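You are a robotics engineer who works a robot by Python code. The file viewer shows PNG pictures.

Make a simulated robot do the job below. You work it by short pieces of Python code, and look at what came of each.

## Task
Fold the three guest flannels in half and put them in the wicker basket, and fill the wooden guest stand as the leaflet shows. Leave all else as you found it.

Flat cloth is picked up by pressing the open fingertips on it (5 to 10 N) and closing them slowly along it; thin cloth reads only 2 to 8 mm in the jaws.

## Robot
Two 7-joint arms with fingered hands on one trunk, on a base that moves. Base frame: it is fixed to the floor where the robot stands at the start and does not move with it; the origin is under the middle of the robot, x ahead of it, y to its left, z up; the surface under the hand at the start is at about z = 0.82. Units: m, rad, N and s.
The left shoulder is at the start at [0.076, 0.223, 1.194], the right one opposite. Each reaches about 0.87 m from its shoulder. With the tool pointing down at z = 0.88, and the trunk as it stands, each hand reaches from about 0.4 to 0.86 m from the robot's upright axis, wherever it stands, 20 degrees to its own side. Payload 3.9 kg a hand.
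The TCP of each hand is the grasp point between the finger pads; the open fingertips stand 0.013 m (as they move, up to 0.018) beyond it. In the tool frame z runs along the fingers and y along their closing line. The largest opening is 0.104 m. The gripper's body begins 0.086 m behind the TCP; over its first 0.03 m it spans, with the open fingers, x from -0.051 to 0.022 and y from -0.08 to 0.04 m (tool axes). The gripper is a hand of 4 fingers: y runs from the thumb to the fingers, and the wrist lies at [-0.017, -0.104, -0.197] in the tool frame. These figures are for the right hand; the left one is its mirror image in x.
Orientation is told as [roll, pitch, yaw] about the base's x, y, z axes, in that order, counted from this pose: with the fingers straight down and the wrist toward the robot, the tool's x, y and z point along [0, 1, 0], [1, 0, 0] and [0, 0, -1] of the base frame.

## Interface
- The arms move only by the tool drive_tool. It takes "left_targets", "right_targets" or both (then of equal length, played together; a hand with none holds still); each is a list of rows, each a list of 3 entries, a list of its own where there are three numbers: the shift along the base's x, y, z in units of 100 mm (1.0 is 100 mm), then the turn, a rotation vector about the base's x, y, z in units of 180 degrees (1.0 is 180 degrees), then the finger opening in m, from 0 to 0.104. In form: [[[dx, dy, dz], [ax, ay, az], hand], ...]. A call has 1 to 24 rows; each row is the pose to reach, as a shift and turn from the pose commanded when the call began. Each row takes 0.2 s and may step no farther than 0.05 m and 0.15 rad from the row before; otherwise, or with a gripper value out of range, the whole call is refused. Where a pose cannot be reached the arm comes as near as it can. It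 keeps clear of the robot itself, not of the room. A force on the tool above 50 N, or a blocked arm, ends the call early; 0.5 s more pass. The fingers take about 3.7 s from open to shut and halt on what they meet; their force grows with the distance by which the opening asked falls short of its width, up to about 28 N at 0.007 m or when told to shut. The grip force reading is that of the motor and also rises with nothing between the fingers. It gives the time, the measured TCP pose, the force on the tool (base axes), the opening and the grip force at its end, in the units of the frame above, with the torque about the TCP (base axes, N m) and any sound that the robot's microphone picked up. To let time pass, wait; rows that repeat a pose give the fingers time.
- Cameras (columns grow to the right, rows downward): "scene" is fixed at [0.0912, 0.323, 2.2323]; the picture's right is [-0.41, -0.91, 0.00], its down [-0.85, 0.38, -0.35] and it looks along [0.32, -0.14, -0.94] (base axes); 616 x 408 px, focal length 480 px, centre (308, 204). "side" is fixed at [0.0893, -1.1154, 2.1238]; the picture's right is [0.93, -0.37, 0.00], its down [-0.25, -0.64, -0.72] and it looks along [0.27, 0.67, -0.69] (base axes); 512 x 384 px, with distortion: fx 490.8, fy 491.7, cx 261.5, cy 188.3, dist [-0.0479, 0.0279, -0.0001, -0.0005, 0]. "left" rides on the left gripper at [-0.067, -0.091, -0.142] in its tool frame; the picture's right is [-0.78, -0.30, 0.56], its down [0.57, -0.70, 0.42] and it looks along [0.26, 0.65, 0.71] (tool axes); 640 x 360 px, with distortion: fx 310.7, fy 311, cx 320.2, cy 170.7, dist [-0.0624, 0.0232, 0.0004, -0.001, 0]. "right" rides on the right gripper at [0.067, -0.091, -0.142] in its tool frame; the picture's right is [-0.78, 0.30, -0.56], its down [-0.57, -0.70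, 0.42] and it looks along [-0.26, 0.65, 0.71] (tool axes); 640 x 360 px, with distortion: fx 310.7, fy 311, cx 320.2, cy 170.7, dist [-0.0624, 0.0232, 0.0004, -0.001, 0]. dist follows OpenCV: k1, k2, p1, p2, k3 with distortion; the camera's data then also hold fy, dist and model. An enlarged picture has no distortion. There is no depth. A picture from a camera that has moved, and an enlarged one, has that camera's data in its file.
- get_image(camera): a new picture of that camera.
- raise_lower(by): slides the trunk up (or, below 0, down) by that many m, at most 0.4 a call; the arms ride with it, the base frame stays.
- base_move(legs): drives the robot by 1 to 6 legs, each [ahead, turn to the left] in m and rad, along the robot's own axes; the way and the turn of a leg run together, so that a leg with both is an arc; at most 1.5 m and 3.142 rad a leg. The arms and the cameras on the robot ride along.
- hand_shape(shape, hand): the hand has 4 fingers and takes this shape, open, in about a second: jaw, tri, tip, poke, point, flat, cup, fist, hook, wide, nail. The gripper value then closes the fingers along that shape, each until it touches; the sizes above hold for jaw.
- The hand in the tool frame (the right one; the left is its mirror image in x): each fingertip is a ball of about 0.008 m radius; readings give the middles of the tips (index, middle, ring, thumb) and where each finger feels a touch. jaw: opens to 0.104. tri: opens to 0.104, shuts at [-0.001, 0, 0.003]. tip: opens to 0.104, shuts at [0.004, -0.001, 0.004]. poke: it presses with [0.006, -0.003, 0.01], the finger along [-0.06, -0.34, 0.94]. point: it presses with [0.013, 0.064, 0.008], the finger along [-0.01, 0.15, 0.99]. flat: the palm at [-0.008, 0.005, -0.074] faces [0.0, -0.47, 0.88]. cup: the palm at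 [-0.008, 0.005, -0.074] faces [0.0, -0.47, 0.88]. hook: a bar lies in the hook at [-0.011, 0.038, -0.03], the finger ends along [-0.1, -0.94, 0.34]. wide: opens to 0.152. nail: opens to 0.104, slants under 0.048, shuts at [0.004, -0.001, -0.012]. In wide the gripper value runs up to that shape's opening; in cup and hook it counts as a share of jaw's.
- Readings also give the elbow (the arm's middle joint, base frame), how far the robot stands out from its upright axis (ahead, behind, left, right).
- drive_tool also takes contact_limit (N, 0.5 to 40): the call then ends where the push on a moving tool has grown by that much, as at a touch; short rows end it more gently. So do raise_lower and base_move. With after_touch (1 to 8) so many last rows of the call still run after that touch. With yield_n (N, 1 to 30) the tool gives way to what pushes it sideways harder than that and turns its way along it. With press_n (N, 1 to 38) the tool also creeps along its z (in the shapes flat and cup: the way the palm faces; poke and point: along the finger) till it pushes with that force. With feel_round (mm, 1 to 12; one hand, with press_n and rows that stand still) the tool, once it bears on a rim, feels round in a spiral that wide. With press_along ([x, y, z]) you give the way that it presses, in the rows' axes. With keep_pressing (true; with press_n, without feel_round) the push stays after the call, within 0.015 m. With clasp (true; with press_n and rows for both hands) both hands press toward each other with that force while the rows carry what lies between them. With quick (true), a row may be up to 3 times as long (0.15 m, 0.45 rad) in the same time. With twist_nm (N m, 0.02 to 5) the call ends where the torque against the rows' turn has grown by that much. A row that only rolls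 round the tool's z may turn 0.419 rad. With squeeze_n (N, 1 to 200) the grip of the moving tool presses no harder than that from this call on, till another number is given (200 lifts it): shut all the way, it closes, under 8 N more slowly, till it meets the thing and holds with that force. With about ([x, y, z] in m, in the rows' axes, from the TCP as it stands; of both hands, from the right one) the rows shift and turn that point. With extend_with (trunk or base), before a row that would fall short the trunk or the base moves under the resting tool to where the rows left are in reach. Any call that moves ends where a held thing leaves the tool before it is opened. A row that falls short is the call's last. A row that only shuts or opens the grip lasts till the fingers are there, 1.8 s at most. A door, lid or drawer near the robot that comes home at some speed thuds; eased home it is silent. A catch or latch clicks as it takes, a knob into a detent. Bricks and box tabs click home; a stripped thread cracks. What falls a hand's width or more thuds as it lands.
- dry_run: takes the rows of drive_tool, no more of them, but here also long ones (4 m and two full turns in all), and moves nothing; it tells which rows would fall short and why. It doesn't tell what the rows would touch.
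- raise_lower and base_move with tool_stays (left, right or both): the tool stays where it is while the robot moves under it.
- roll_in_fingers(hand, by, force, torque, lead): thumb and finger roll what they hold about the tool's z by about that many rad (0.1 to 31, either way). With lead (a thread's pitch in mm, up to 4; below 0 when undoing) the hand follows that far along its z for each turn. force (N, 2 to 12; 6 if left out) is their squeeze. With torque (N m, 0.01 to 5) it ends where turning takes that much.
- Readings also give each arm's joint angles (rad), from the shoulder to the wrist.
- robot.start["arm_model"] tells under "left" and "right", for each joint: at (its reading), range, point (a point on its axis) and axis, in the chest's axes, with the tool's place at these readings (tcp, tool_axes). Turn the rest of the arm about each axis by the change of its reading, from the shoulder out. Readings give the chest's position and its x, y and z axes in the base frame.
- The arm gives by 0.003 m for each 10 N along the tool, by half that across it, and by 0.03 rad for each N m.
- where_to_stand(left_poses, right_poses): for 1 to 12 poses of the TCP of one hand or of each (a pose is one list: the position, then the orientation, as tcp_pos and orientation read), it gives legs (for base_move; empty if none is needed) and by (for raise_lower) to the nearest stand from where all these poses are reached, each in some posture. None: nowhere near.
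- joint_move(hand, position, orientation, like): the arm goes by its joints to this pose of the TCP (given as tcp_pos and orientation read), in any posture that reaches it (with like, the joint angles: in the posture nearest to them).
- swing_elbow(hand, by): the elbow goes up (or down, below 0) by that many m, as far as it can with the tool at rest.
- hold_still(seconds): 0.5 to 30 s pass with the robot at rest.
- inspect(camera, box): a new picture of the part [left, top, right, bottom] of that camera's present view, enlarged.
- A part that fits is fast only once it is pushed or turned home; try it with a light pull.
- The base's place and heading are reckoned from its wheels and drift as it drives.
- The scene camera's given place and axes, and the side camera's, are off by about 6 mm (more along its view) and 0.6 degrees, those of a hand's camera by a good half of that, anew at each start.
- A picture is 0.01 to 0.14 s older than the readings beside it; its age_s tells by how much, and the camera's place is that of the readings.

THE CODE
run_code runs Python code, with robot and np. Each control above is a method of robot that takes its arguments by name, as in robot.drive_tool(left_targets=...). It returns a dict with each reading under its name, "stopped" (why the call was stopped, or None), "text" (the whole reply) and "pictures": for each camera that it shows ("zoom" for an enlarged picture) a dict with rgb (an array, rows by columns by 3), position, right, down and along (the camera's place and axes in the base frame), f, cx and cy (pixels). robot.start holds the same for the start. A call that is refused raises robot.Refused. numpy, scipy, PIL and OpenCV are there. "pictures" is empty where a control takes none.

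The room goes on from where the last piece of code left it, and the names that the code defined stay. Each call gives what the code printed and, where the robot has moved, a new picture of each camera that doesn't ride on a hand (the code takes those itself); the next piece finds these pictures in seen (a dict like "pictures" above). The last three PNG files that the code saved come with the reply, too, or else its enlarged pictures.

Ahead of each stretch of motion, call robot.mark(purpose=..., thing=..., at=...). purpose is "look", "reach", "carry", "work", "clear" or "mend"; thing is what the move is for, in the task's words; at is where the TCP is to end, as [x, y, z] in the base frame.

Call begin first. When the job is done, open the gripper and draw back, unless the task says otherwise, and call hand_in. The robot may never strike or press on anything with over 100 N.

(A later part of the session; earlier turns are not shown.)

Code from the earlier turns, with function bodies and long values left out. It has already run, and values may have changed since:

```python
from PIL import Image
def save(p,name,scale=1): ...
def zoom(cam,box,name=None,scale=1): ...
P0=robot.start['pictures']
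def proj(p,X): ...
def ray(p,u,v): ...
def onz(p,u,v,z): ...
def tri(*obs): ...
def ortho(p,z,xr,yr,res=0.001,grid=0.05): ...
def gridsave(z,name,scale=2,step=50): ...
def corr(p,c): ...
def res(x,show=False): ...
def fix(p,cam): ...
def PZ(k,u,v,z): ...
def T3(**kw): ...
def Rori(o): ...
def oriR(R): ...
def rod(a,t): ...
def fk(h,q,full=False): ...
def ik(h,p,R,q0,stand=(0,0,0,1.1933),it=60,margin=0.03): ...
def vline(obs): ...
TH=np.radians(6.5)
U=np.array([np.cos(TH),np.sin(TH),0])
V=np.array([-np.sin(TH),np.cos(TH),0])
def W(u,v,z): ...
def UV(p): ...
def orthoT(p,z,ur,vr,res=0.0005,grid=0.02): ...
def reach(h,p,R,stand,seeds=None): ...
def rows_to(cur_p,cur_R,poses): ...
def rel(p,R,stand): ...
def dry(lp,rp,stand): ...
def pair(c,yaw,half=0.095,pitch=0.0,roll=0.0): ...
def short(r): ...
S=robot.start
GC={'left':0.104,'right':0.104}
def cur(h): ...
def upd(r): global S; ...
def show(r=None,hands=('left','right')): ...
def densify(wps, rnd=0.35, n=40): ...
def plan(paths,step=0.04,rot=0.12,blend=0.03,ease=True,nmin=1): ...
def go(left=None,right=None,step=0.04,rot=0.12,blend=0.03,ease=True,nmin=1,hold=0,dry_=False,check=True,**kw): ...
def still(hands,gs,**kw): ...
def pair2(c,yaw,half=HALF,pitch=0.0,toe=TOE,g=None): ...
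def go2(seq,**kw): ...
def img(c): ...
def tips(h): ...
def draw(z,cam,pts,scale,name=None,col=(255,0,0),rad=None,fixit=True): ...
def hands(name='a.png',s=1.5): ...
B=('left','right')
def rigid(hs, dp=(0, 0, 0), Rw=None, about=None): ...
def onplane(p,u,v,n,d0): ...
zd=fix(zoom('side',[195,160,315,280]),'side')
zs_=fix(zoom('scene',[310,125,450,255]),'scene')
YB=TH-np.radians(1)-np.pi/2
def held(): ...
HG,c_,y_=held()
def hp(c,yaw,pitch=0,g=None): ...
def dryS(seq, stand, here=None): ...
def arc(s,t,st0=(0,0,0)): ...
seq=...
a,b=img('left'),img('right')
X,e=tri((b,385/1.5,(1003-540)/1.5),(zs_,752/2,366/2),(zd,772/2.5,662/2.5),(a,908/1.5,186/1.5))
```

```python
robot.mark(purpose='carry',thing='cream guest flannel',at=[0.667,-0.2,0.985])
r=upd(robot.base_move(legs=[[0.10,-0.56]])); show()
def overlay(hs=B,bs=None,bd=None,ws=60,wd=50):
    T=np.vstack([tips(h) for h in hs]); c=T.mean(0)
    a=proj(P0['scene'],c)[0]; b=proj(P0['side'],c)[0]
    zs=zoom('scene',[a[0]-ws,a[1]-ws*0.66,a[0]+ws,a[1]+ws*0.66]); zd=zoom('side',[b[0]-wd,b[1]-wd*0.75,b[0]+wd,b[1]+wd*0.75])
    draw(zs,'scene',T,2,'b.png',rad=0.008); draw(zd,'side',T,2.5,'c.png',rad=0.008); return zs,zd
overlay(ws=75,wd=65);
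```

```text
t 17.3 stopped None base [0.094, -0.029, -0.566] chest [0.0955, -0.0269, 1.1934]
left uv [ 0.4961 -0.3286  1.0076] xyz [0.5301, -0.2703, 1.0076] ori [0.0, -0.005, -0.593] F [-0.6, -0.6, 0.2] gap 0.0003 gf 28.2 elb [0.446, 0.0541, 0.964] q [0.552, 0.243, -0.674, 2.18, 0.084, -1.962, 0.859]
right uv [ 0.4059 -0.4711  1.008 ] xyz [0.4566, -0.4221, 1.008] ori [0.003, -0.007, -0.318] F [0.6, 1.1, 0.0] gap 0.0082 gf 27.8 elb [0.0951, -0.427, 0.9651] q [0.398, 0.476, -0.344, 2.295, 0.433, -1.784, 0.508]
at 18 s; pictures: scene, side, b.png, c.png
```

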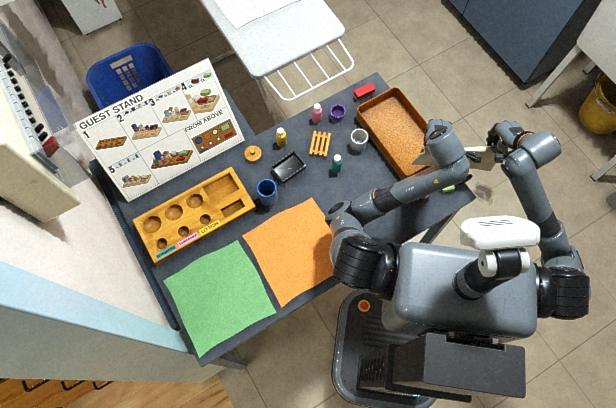

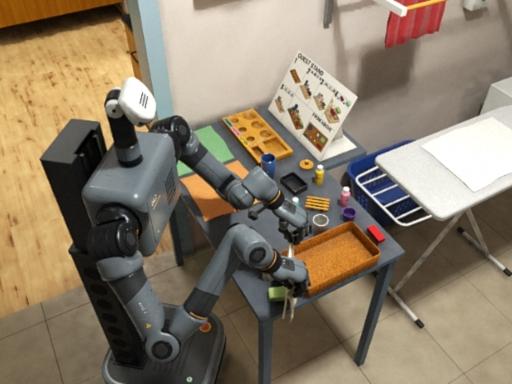

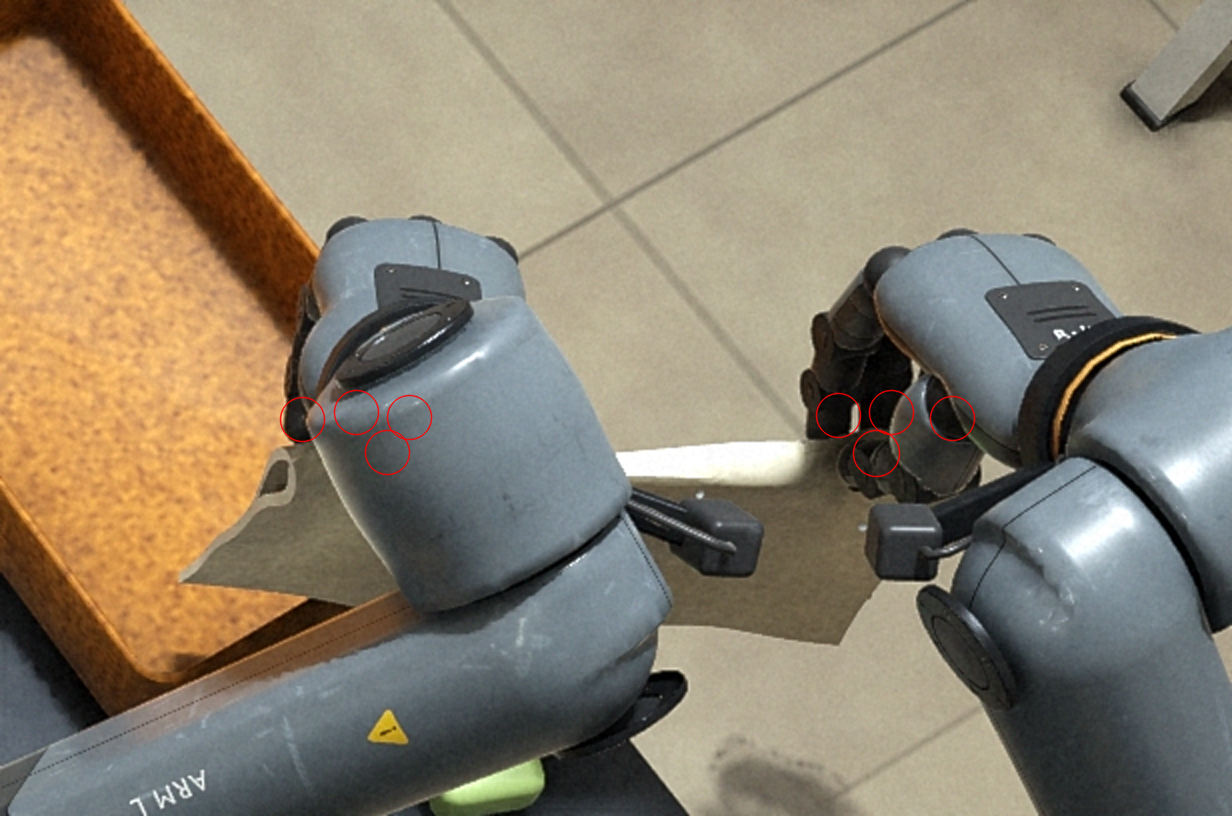

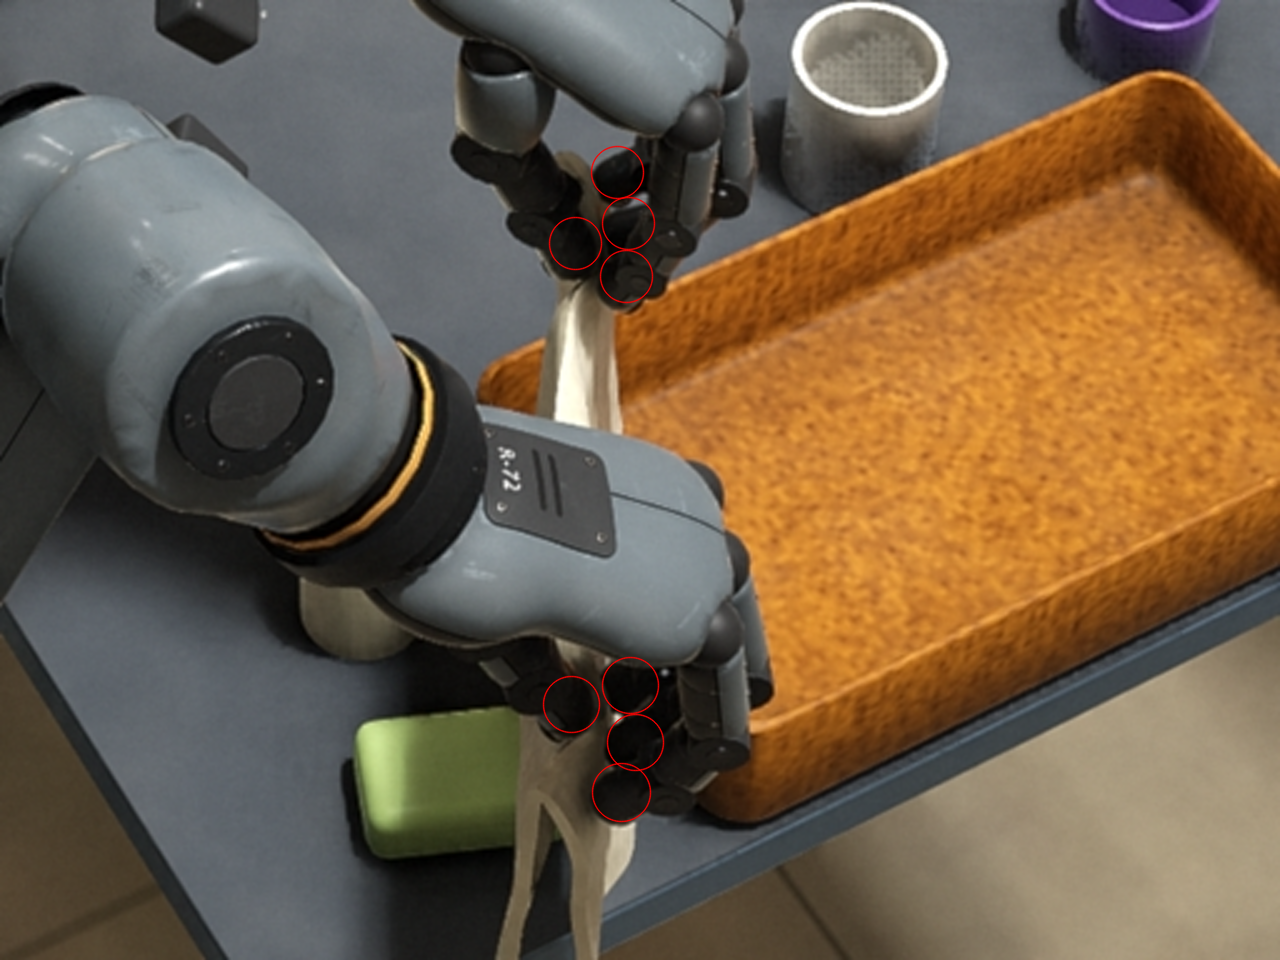

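```python
HG,c_,y_=held()
def hpath(keys,n=5):
    # keys: (centre,yaw,pitch[,g]); first key is the present pose
    out=[]
    for a,b in zip(keys[:-1],keys[1:]):
        for f in np.arange(1,n+1)/n:
            out.append(hp(a[0]*(1-f)+b[0]*f,a[1]*(1-f)+b[1]*f,a[2]*(1-f)+b[2]*f,b[3] if len(b)>3 else None))
    return out
seq=hpath([(c_,y_,0),(W(0.58,-0.31,1.015),y_*0.3+YB*0.7,0),(W(0.635,-0.28,1.0),YB,0)])
robot.mark(purpose='carry',thing='cream guest flannel',at=[float(x) for x in seq[-1][1][0]])
r=go2(seq,step=0.03,rot=0.1); show(); hands(); overlay(ws=70,wd=70);
```

```text
t 20.6 stopped None base [0.094, -0.029, -0.566] chest [0.0958, -0.0278, 1.1949]
left uv [ 0.7188 -0.2825  0.9995] xyz [0.7462, -0.1993, 0.9995] ori [-0.004, -0.007, -1.623] F [-3.0, -0.3, 0.2] gap 0.0003 gf 28.1 elb [0.5259, 0.1051, 1.037] q [0.719, 0.55, -0.106, 1.574, 1.107, -1.649, -0.548]
right uv [ 0.5511 -0.2791  0.9996] xyz [0.5791, -0.2149, 0.9996] ori [0.006, -0.007, -1.344] F [2.6, 0.0, 0.0] gap 0.0058 gf 27.9 elb [0.3152, -0.3879, 1.2039] q [1.548, 0.286, -1.37, 1.693, 1.108, -1.979, 2.409]
  > left joints allow a turn about the tool's z of: [1.396, 0.0]
  > right joints allow a turn about the tool's z of: [0.524, -4.189]
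at 21 s; pictures: scene, side, a.png, b.png, c.png
```

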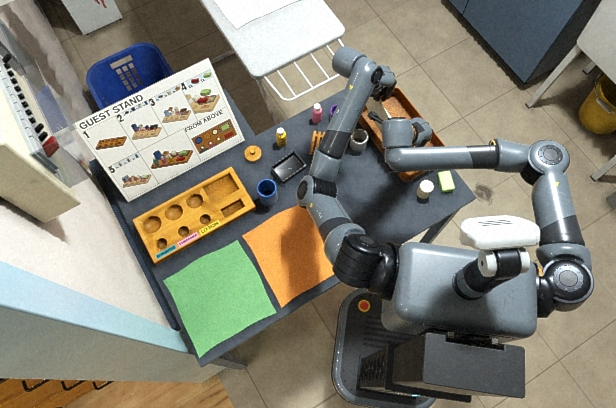

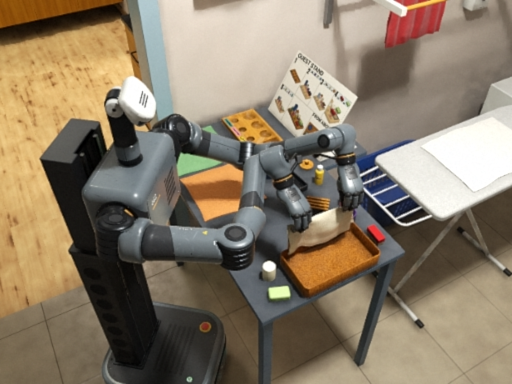

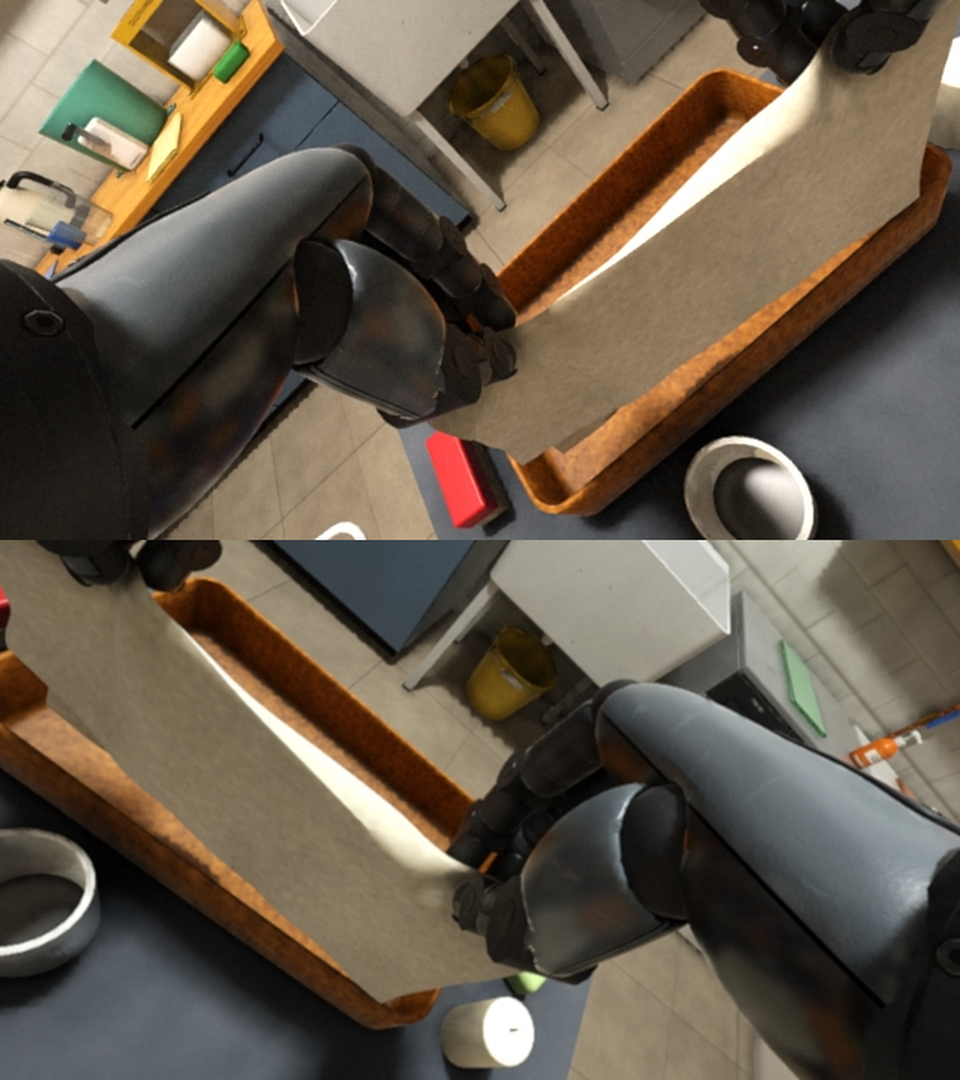

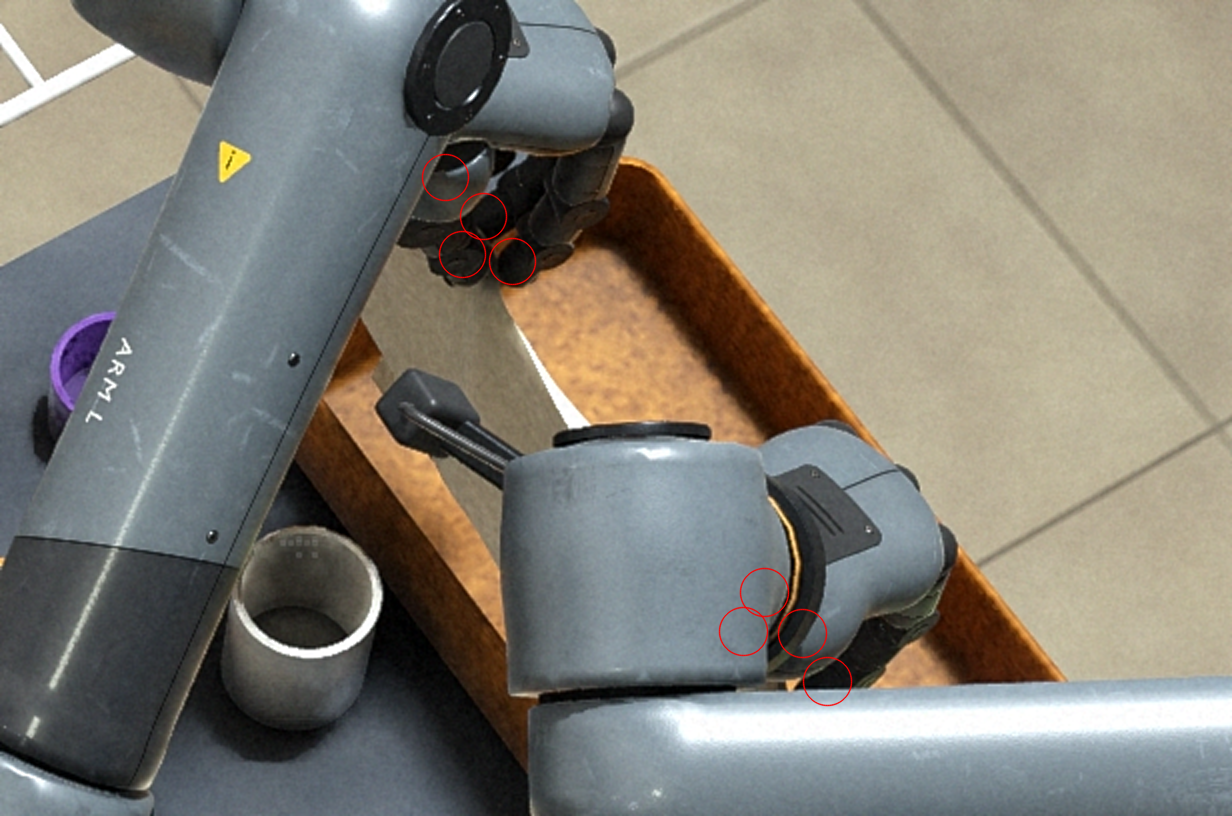

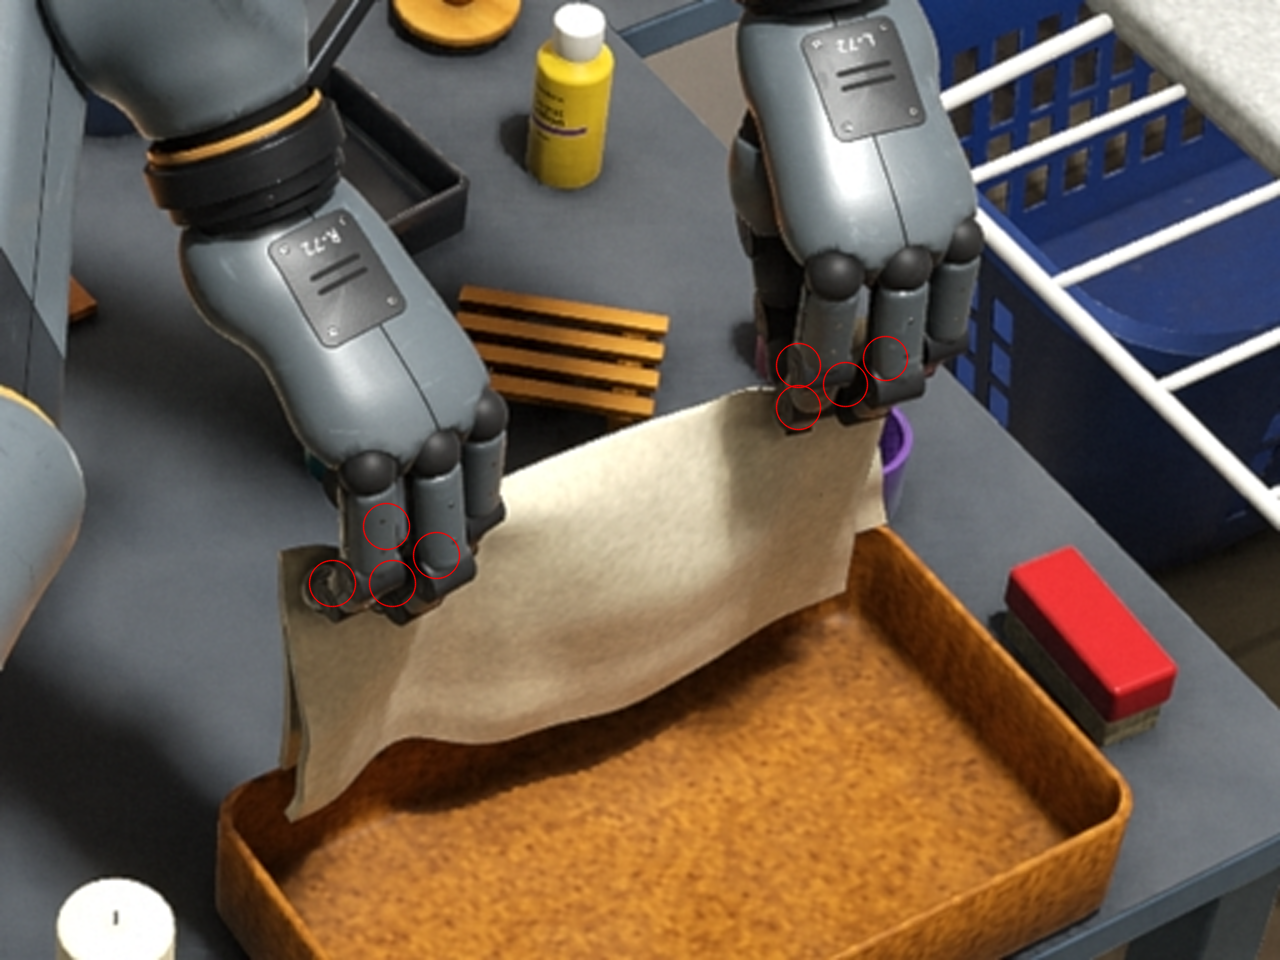

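```python
zs,zd=overlay(ws=70,wd=70); a,b=img('left'),img('right'); zd=fix(zd,'side'); zs=fix(zs,'scene')
for nm,ob in [('trail far',[(zd,886/2.5,524/2.5),(a,525/1.5,461/1.5),(zs,380/2,355/2)]),('trail near',[(zd,281/2.5,768/2.5),(b,388/1.5,461/1.5),(a,919/1.5,196/1.5)]),('lead far',[(zd,846/2.5,591/2.5),(a,563/1.5,452/1.5)])]:
    X,e=tri(*ob); print(nm,UV(X),np.round(e,4))
print([UV(onplane(zd,291/2.5,822/2.5,U,uu)) for uu in(0.51,0.515,0.52,0.525)])
import os
for f in ['a.png','b.png','c.png']: os.remove(f)
```

```text
trail far [ 0.7634 -0.282   0.8899] [0.0073 0.005  0.0123]
trail near [ 0.5221 -0.2639  0.8739] [0.0009 0.0028 0.0026]
lead far [ 0.7554 -0.2831  0.8637] [0.0005 0.0005]
[array([ 0.51  , -0.2896,  0.8795]), array([ 0.515 , -0.282 ,  0.8681]), array([ 0.52  , -0.2744,  0.8567]), array([ 0.525 , -0.2668,  0.8453])]
at 21 s; pictures: 131_zoom.png, 132_zoom.png
```

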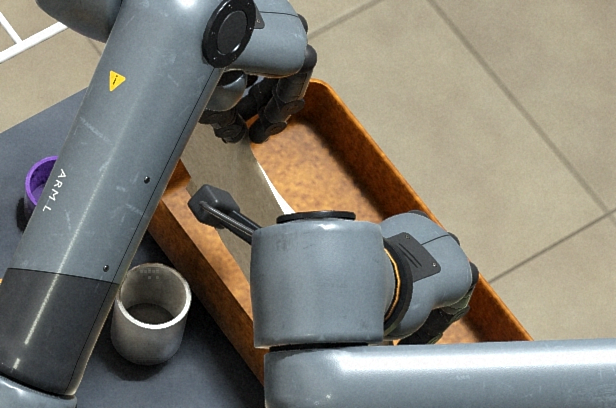

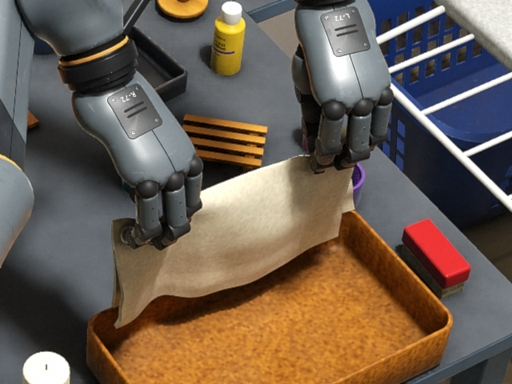

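```python
HG,c_,y_=held(); HG=[(o*(1-0.002/np.linalg.norm(o)),R) for o,R in HG]
seq=[hp(W(0.636,v_,z),YB) for v_,z in[(-0.283,0.968),(-0.305,0.94),(-0.34,0.915),(-0.368,0.886),(-0.381,0.862)]]
robot.mark(purpose='carry',thing='cream guest flannel',at=[float(x) for x in seq[-1][1][0]])
r=go2(seq,step=0.014,blend=0.01); show(); hands(); overlay(ws=60,wd=65);
```

```text
t 24.8 stopped None base [0.094, -0.029, -0.566] chest [0.0957, -0.0278, 1.1929]
left uv [ 0.7181 -0.3827  0.8617] xyz [0.7568, -0.2989, 0.8617] ori [0.0, -0.007, -1.618] F [-1.2, -0.1, 0.4] gap 0.0003 gf 28.1 elb [0.5112, 0.0339, 1.0329] q [0.826, 0.344, -0.311, 1.096, 0.986, -1.286, -0.717]
right uv [ 0.5533 -0.38    0.8619] xyz [0.5928, -0.3149, 0.8619] ori [0.003, -0.007, -1.339] F [1.6, 0.1, 0.0] gap 0.0058 gf 28.0 elb [0.295, -0.421, 1.184] q [1.491, 0.396, -1.723, 1.592, 1.025, -1.569, 2.388]
  > left joints allow a turn about the tool's z of: [0.349, -0.175]
  > right joints allow a turn about the tool's z of: [0.524, -3.316]
at 25 s; pictures: scene, side, a.png, b.png, c.png
```

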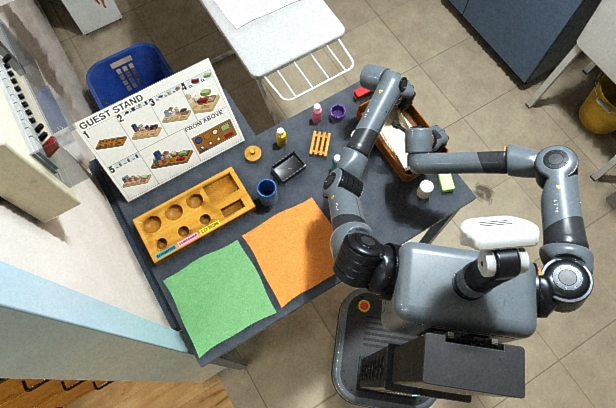

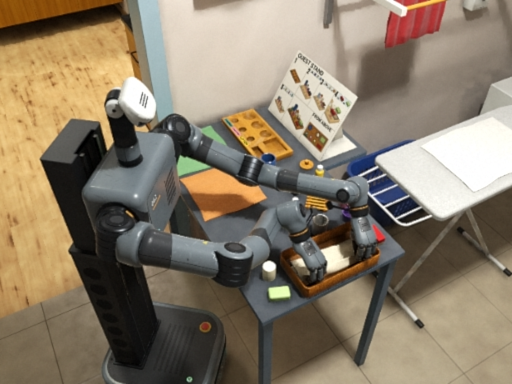

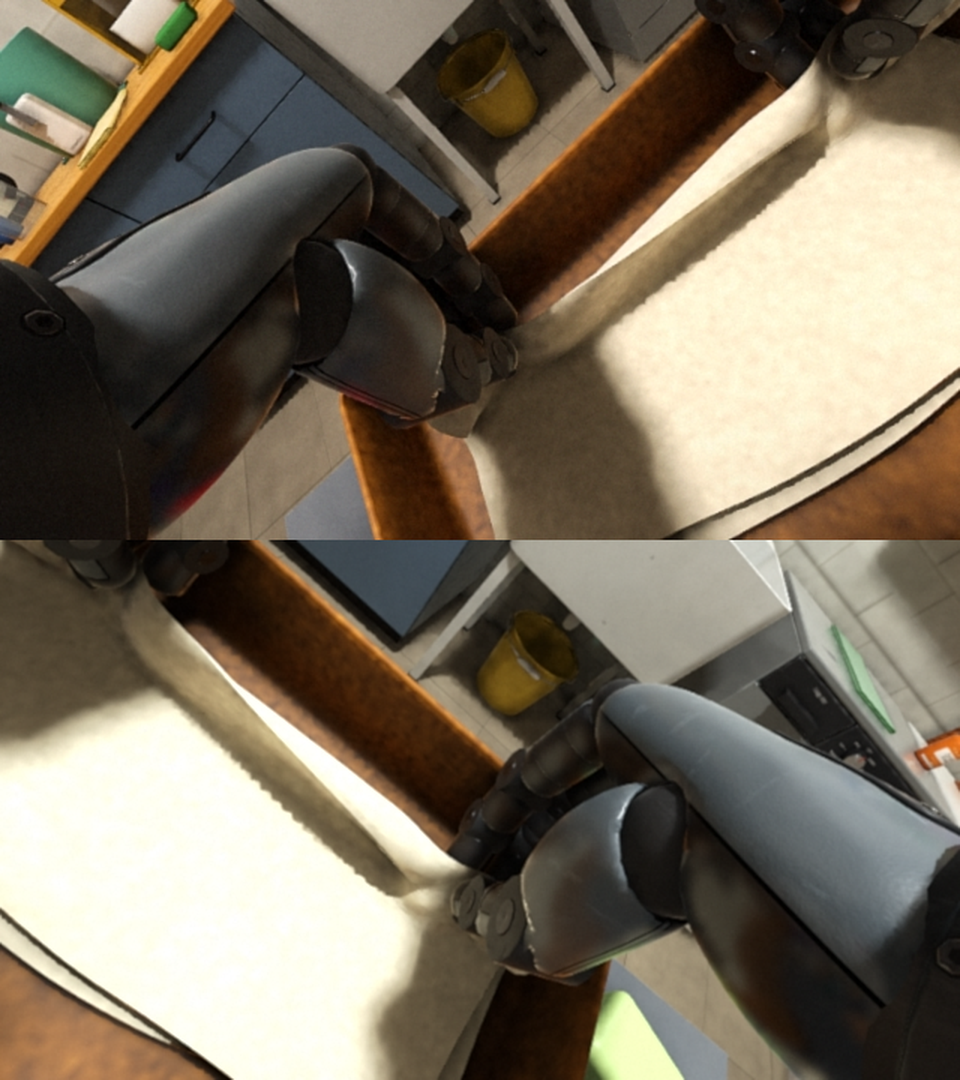

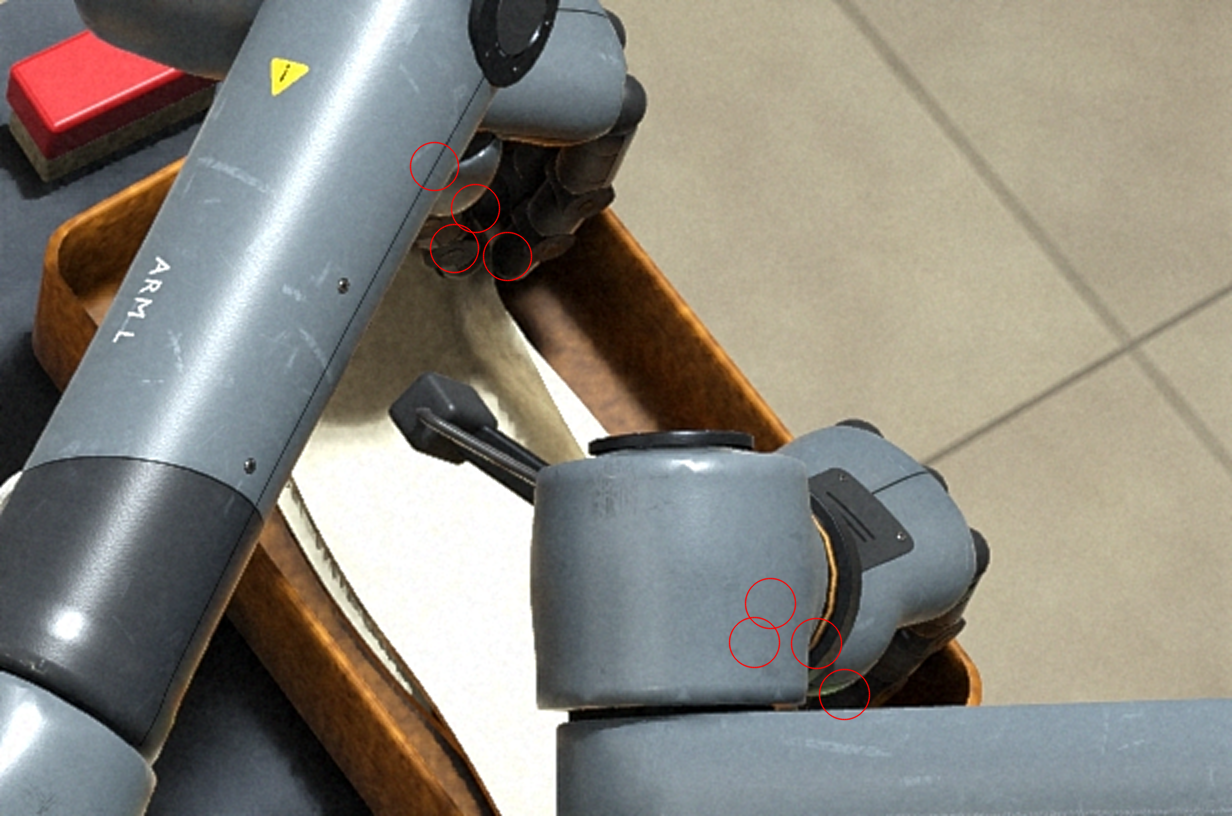

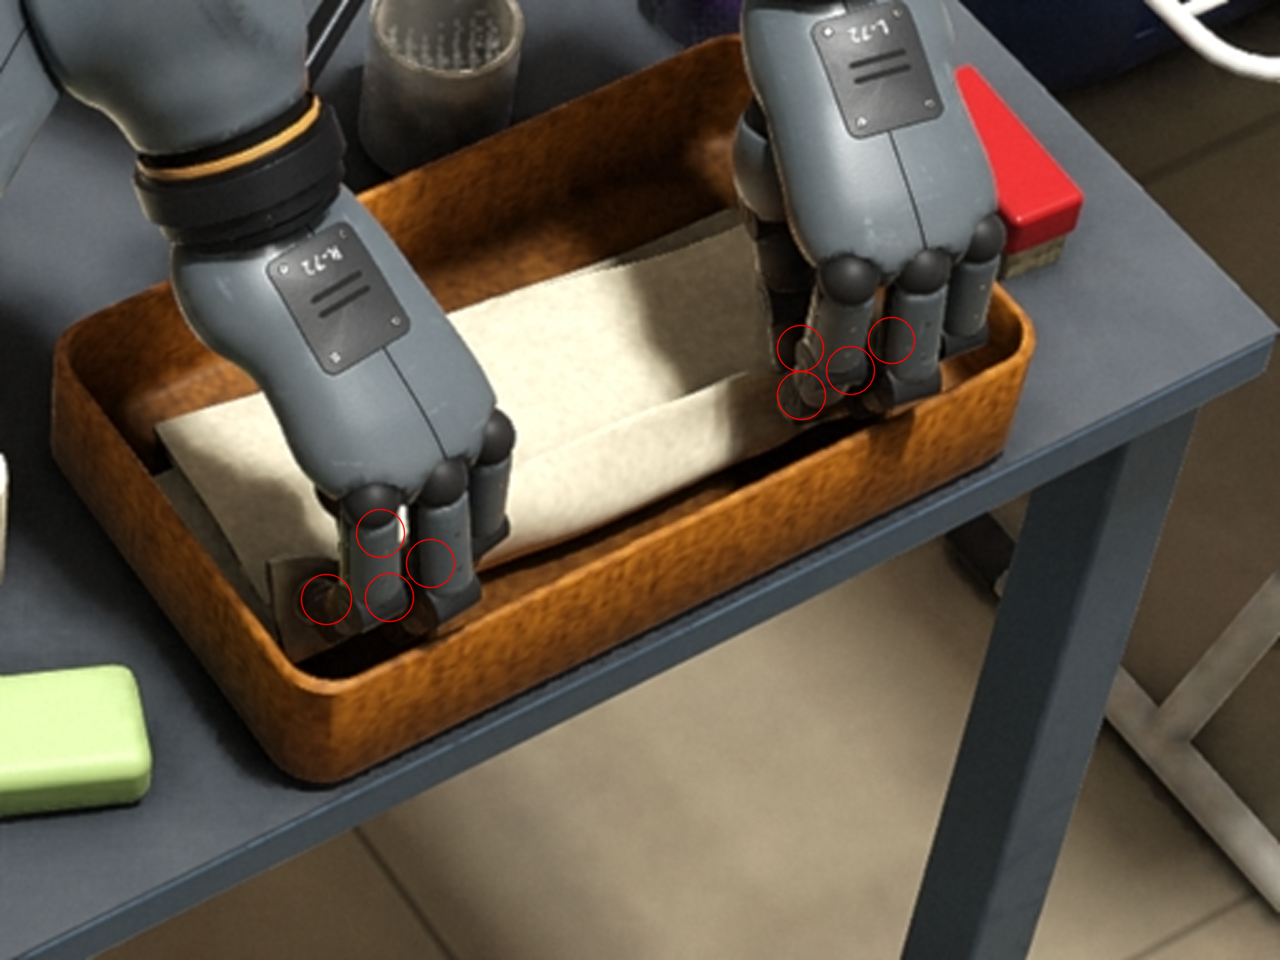

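```python
HG,c_,y_=held()
def standpose(): 
    b=S['robot x, y, heading']; ch=S['chest position']; ax=np.array(S['chest axes']); return (ch[0],ch[1],float(np.arctan2(ax[0][1],ax[0][0])))
def xfer(p,yaw,s_from,s_to):
    Rb=rod([0,0,1],s_to[2]-s_from[2]); return Rb@(np.array(p)-[s_from[0],s_from[1],0])+[s_to[0],s_to[1],0], yaw+s_to[2]-s_from[2]
st_now=standpose(); print(st_now)
cN,yN=xfer(W(0.495,0.135,0.97),TH,(0,0,0),st_now); print(UV(cN),yN)
rel_seq=[hp(W(0.636,-0.381,0.864),YB,0,0.012),hp(W(0.636,-0.382,0.868),YB,0,0.024),hp(W(0.636,-0.385,0.874),YB,0,0.03),hp(W(0.636,-0.392,0.886),YB,0,0.03)]
out=hpath([(W(0.636,-0.392,0.886),YB,0,0.045),(W(0.632,-0.385,0.94),YB,0,0.045),(W(0.60,-0.30,0.985),YB*0.6+yN*0.4,0,0.045),(cN,yN,0,0.045)],n=3)
go2(rel_seq+out,dry_=True)
robot.mark(purpose='clear',thing='cream guest flannel',at=[float(x) for x in out[-1][1][0]])
r=upd(robot.drive_tool(**{h+'_targets':rows_to(*cur(h),[a[i] for a in rel_seq]) for i,h in enumerate(B)})); GC.update(left=0.03,right=0.03)
r=go2(out,step=0.035,rot=0.12); show()
def basketview():
    a=zoom('scene',[345,78,455,190],'b.png',2); b=zoom('side',[270,212,390,305],'c.png',2.5); return a,b
basketview();
```

```text
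(0.0957, -0.0278, -0.5692525472653506)
[ 0.5816 -0.1916  0.97  ] -0.45580614588571916
N 13 every row is in reach 
t 29.0 stopped None base [0.094, -0.029, -0.566] chest [0.0955, -0.0278, 1.1934]
left uv [ 0.6261 -0.1219  0.9704] xyz [0.6359, -0.0502, 0.9704] ori [0.004, -0.011, -0.6] F [0.1, 0.2, -0.7] gap 0.0445 gf 0.1 elb [0.376, 0.2159, 0.9372] q [0.017, 0.482, -0.035, 2.445, 0.375, -1.723, 0.37]
right uv [ 0.537  -0.2609  0.9705] xyz [0.5631, -0.1984, 0.9705] ori [0.005, -0.009, -0.325] F [0.1, 0.2, 0.1] gap 0.0456 gf 0.0 elb [0.261, -0.4619, 1.248] q [1.628, 0.635, -1.627, 2.084, 0.852, -1.251, 1.751]
  > left joints allow a turn about the tool's z of: [4.014, -0.349]
  > right joints allow a turn about the tool's z of: [0.873, -1.047]
at 29 s; pictures: scene, side, b.png, c.png
```

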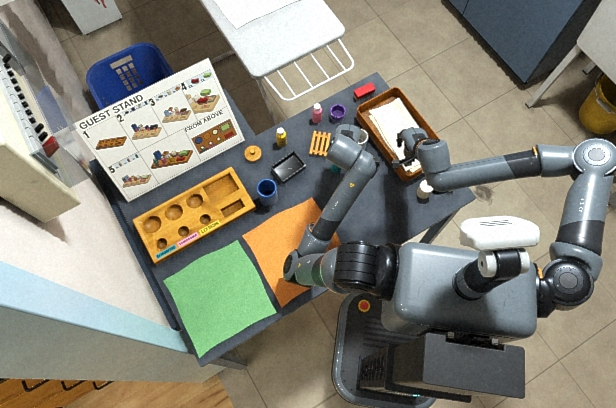

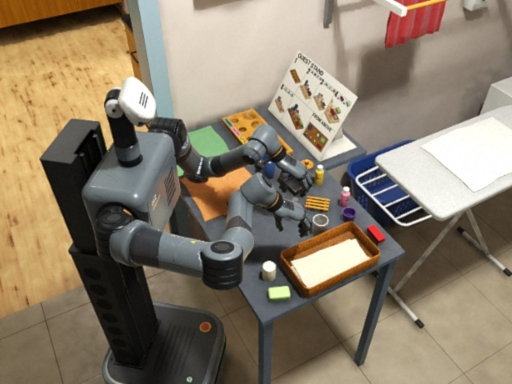

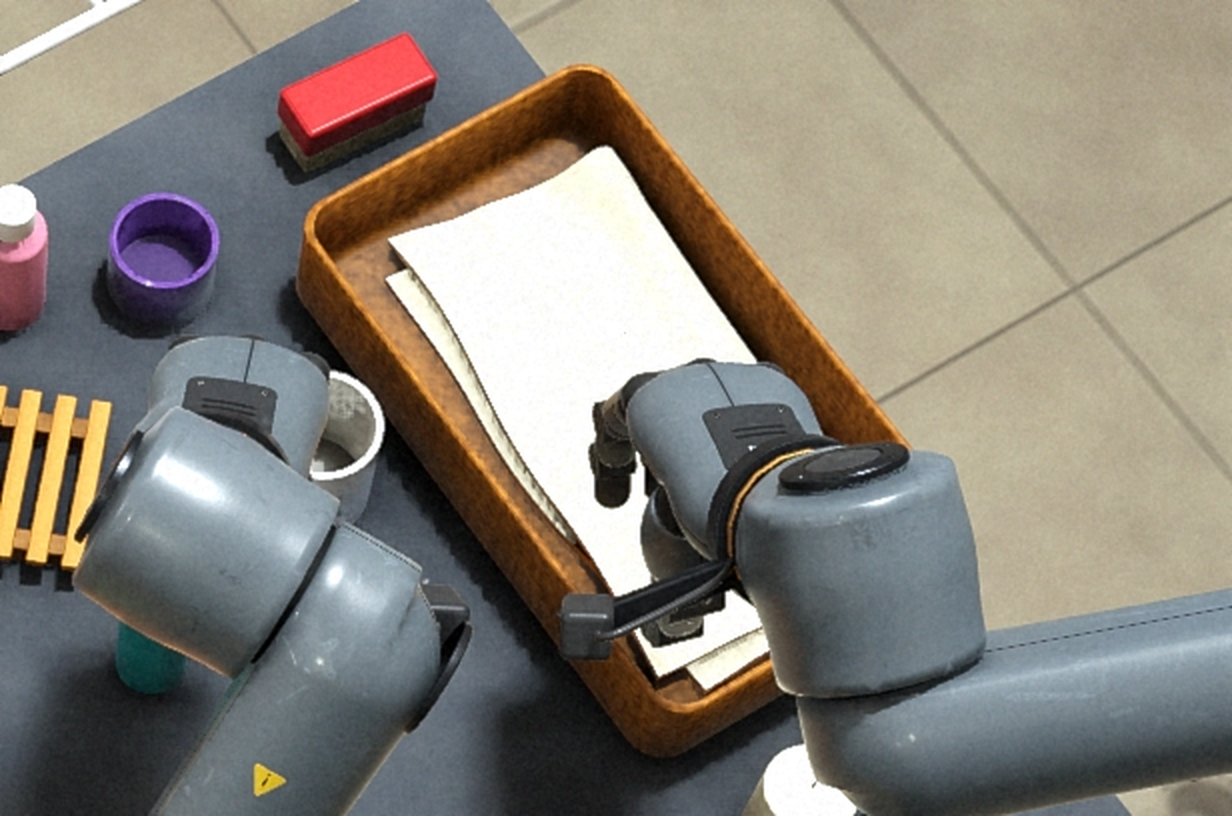

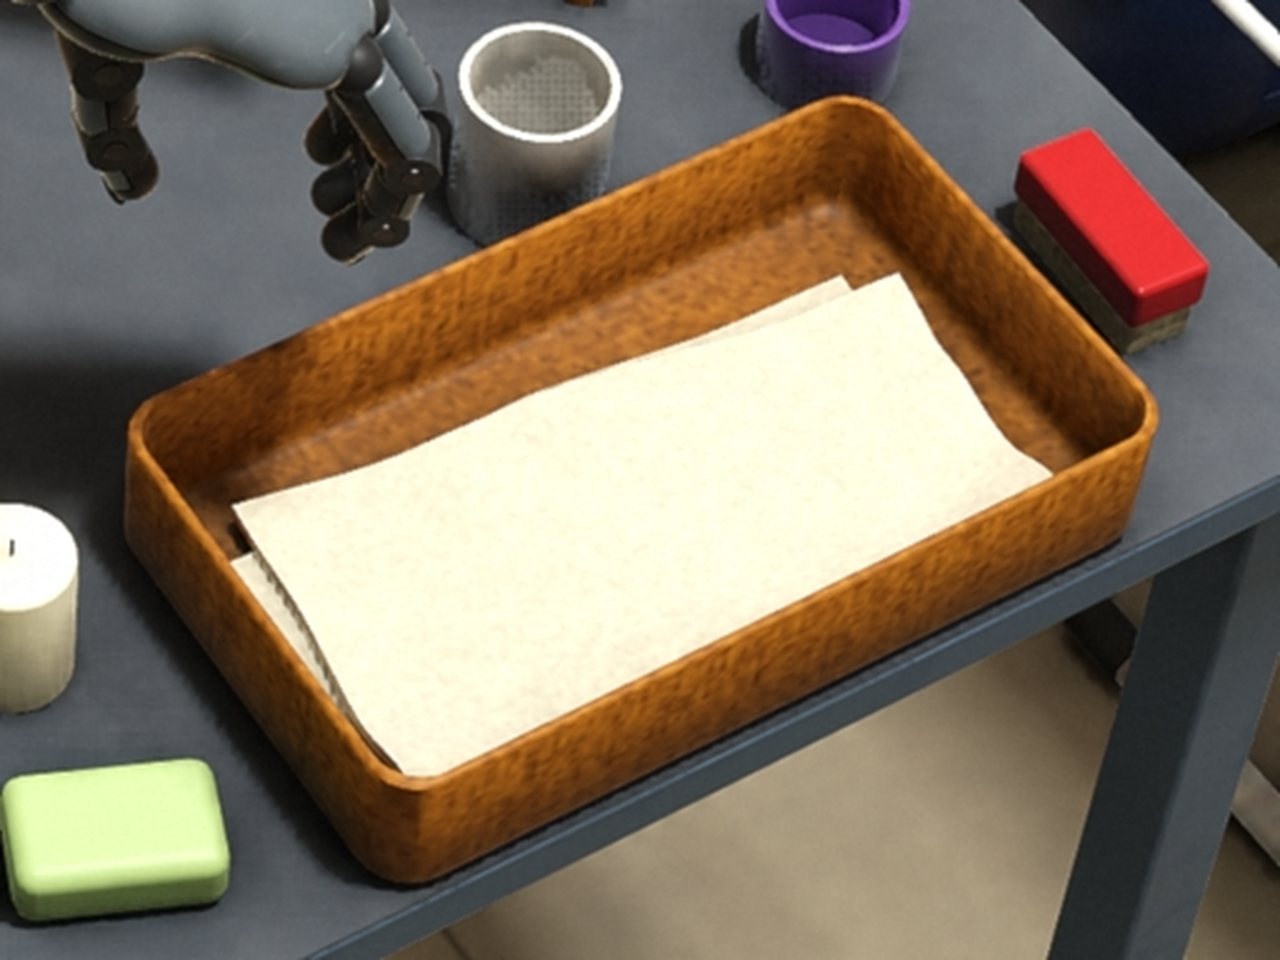

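```python
zo=zoom('scene',[150,185,370,365])
Image.fromarray(orthoT(fix(zo,'scene'),0.822,(0.3,0.65),(-0.05,0.6),0.0005,0.025)).save('a.png')
u,v=0.484,0.143
st_now=standpose()
for s_,t_ in [(-0.10,0.56),(-0.10,0.7),(-0.08,0.75),(-0.06,0.8)]:
    st_=arc(s_,t_,st_now)
    seq=[pair2(W(u,v,0.91),TH),pair2(W(u,v,0.83),TH),pair2(W(u,v,0.95),TH),pair2(W(u+0.01,v,1.02),TH,pitch=-0.1),pair2(W(u+0.01,v,1.05),TH,pitch=-0.3)]
    print(np.round(st_,3),dryS(seq,st_,st_now))
```

```text
[ 0.001  0.    -0.009] left hand would fall short: row 5 (row 5: the arm would meet the robot's body; short by 0.016 m and 0.105 rad; another posture of the arm reaches the last pose) 
[-0.    -0.006  0.131] every row is in reach 
[ 0.019 -0.013  0.181] every row is in reach 
[ 0.038 -0.018  0.231] every row is in reach
at 29 s; pictures: scene, side, a.png
```

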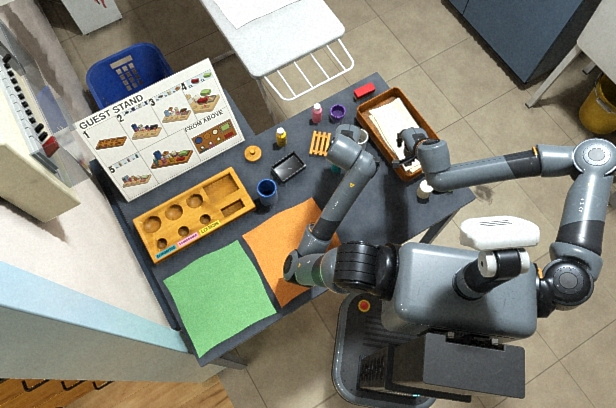

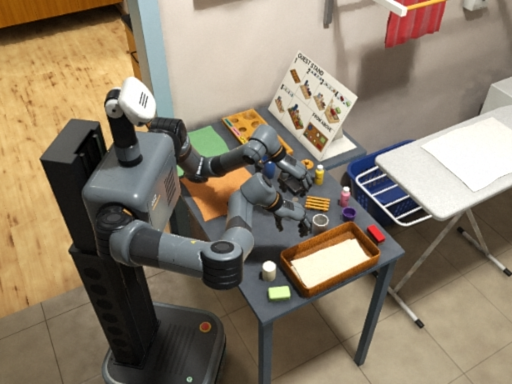

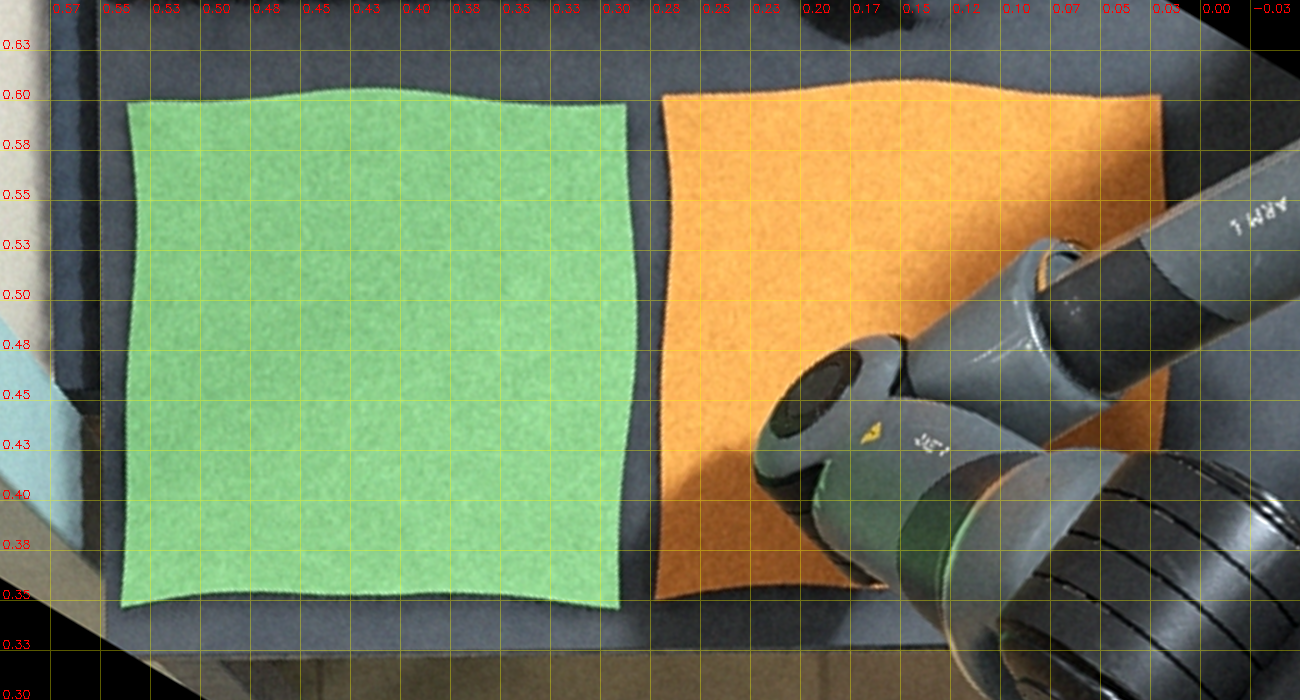

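```python
u,v=0.483,0.141
robot.mark(purpose='reach',thing='orange guest flannel',at=[float(x) for x in pair2(W(u,v,0.845),TH)[1][0]])
r=upd(robot.base_move(legs=[[-0.10,0.68]])); show()
seq=[pair2(W(u,v,0.89),TH,g=0.045),pair2(W(u,v,0.843),TH,g=0.045)]
r=go2(seq,step=0.03); show(); overlay(ws=70,wd=60);
```

```text
t 31.6 stopped None base [-0.0022, -0.0067, 0.121] chest [-0.0018, -0.0042, 1.1935]
left uv [0.4625 0.2733 0.9703] xyz [0.4286, 0.3239, 0.9703] ori [-0.003, -0.007, 0.091] F [-0.2, 0.0, -0.3] gap 0.0445 gf 0.0 elb [0.0589, 0.3612, 0.9369] q [0.017, 0.48, -0.03, 2.443, 0.384, -1.723, 0.368]
right uv [0.4826 0.1098 0.9704] xyz [0.4671, 0.1637, 0.9704] ori [0.005, -0.007, 0.37] F [-0.1, 0.4, 0.4] gap 0.0456 gf 0.1 elb [0.4032, -0.2322, 1.2481] q [1.627, 0.634, -1.627, 2.082, 0.852, -1.253, 1.749]
t 33.4 stopped None base [-0.0022, -0.0067, 0.121] chest [-0.0013, -0.0045, 1.1931]
left uv [0.483  0.2257 0.8423] xyz [0.4543, 0.2789, 0.8423] ori [0.0, 0.0, -0.024] F [0.1, 0.4, -0.1] gap 0.0445 gf 0.0 elb [0.0232, 0.339, 0.926] q [-0.105, 0.435, -0.271, 2.211, 0.223, -1.337, 0.307]
right uv [0.4839 0.0555 0.843 ] xyz [0.4745, 0.1099, 0.843] ori [-0.002, -0.005, 0.256] F [-0.2, 0.0, 0.2] gap 0.0456 gf 0.1 elb [0.4009, -0.2529, 1.179] q [1.41, 0.628, -1.833, 2.018, 0.532, -1.206, 1.934]
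  > left joints allow a turn about the tool's z of: [4.014, -0.349]
  > right joints allow a turn about the tool's z of: [1.047, -3.665]
at 33 s; pictures: scene, side, b.png, c.png
```

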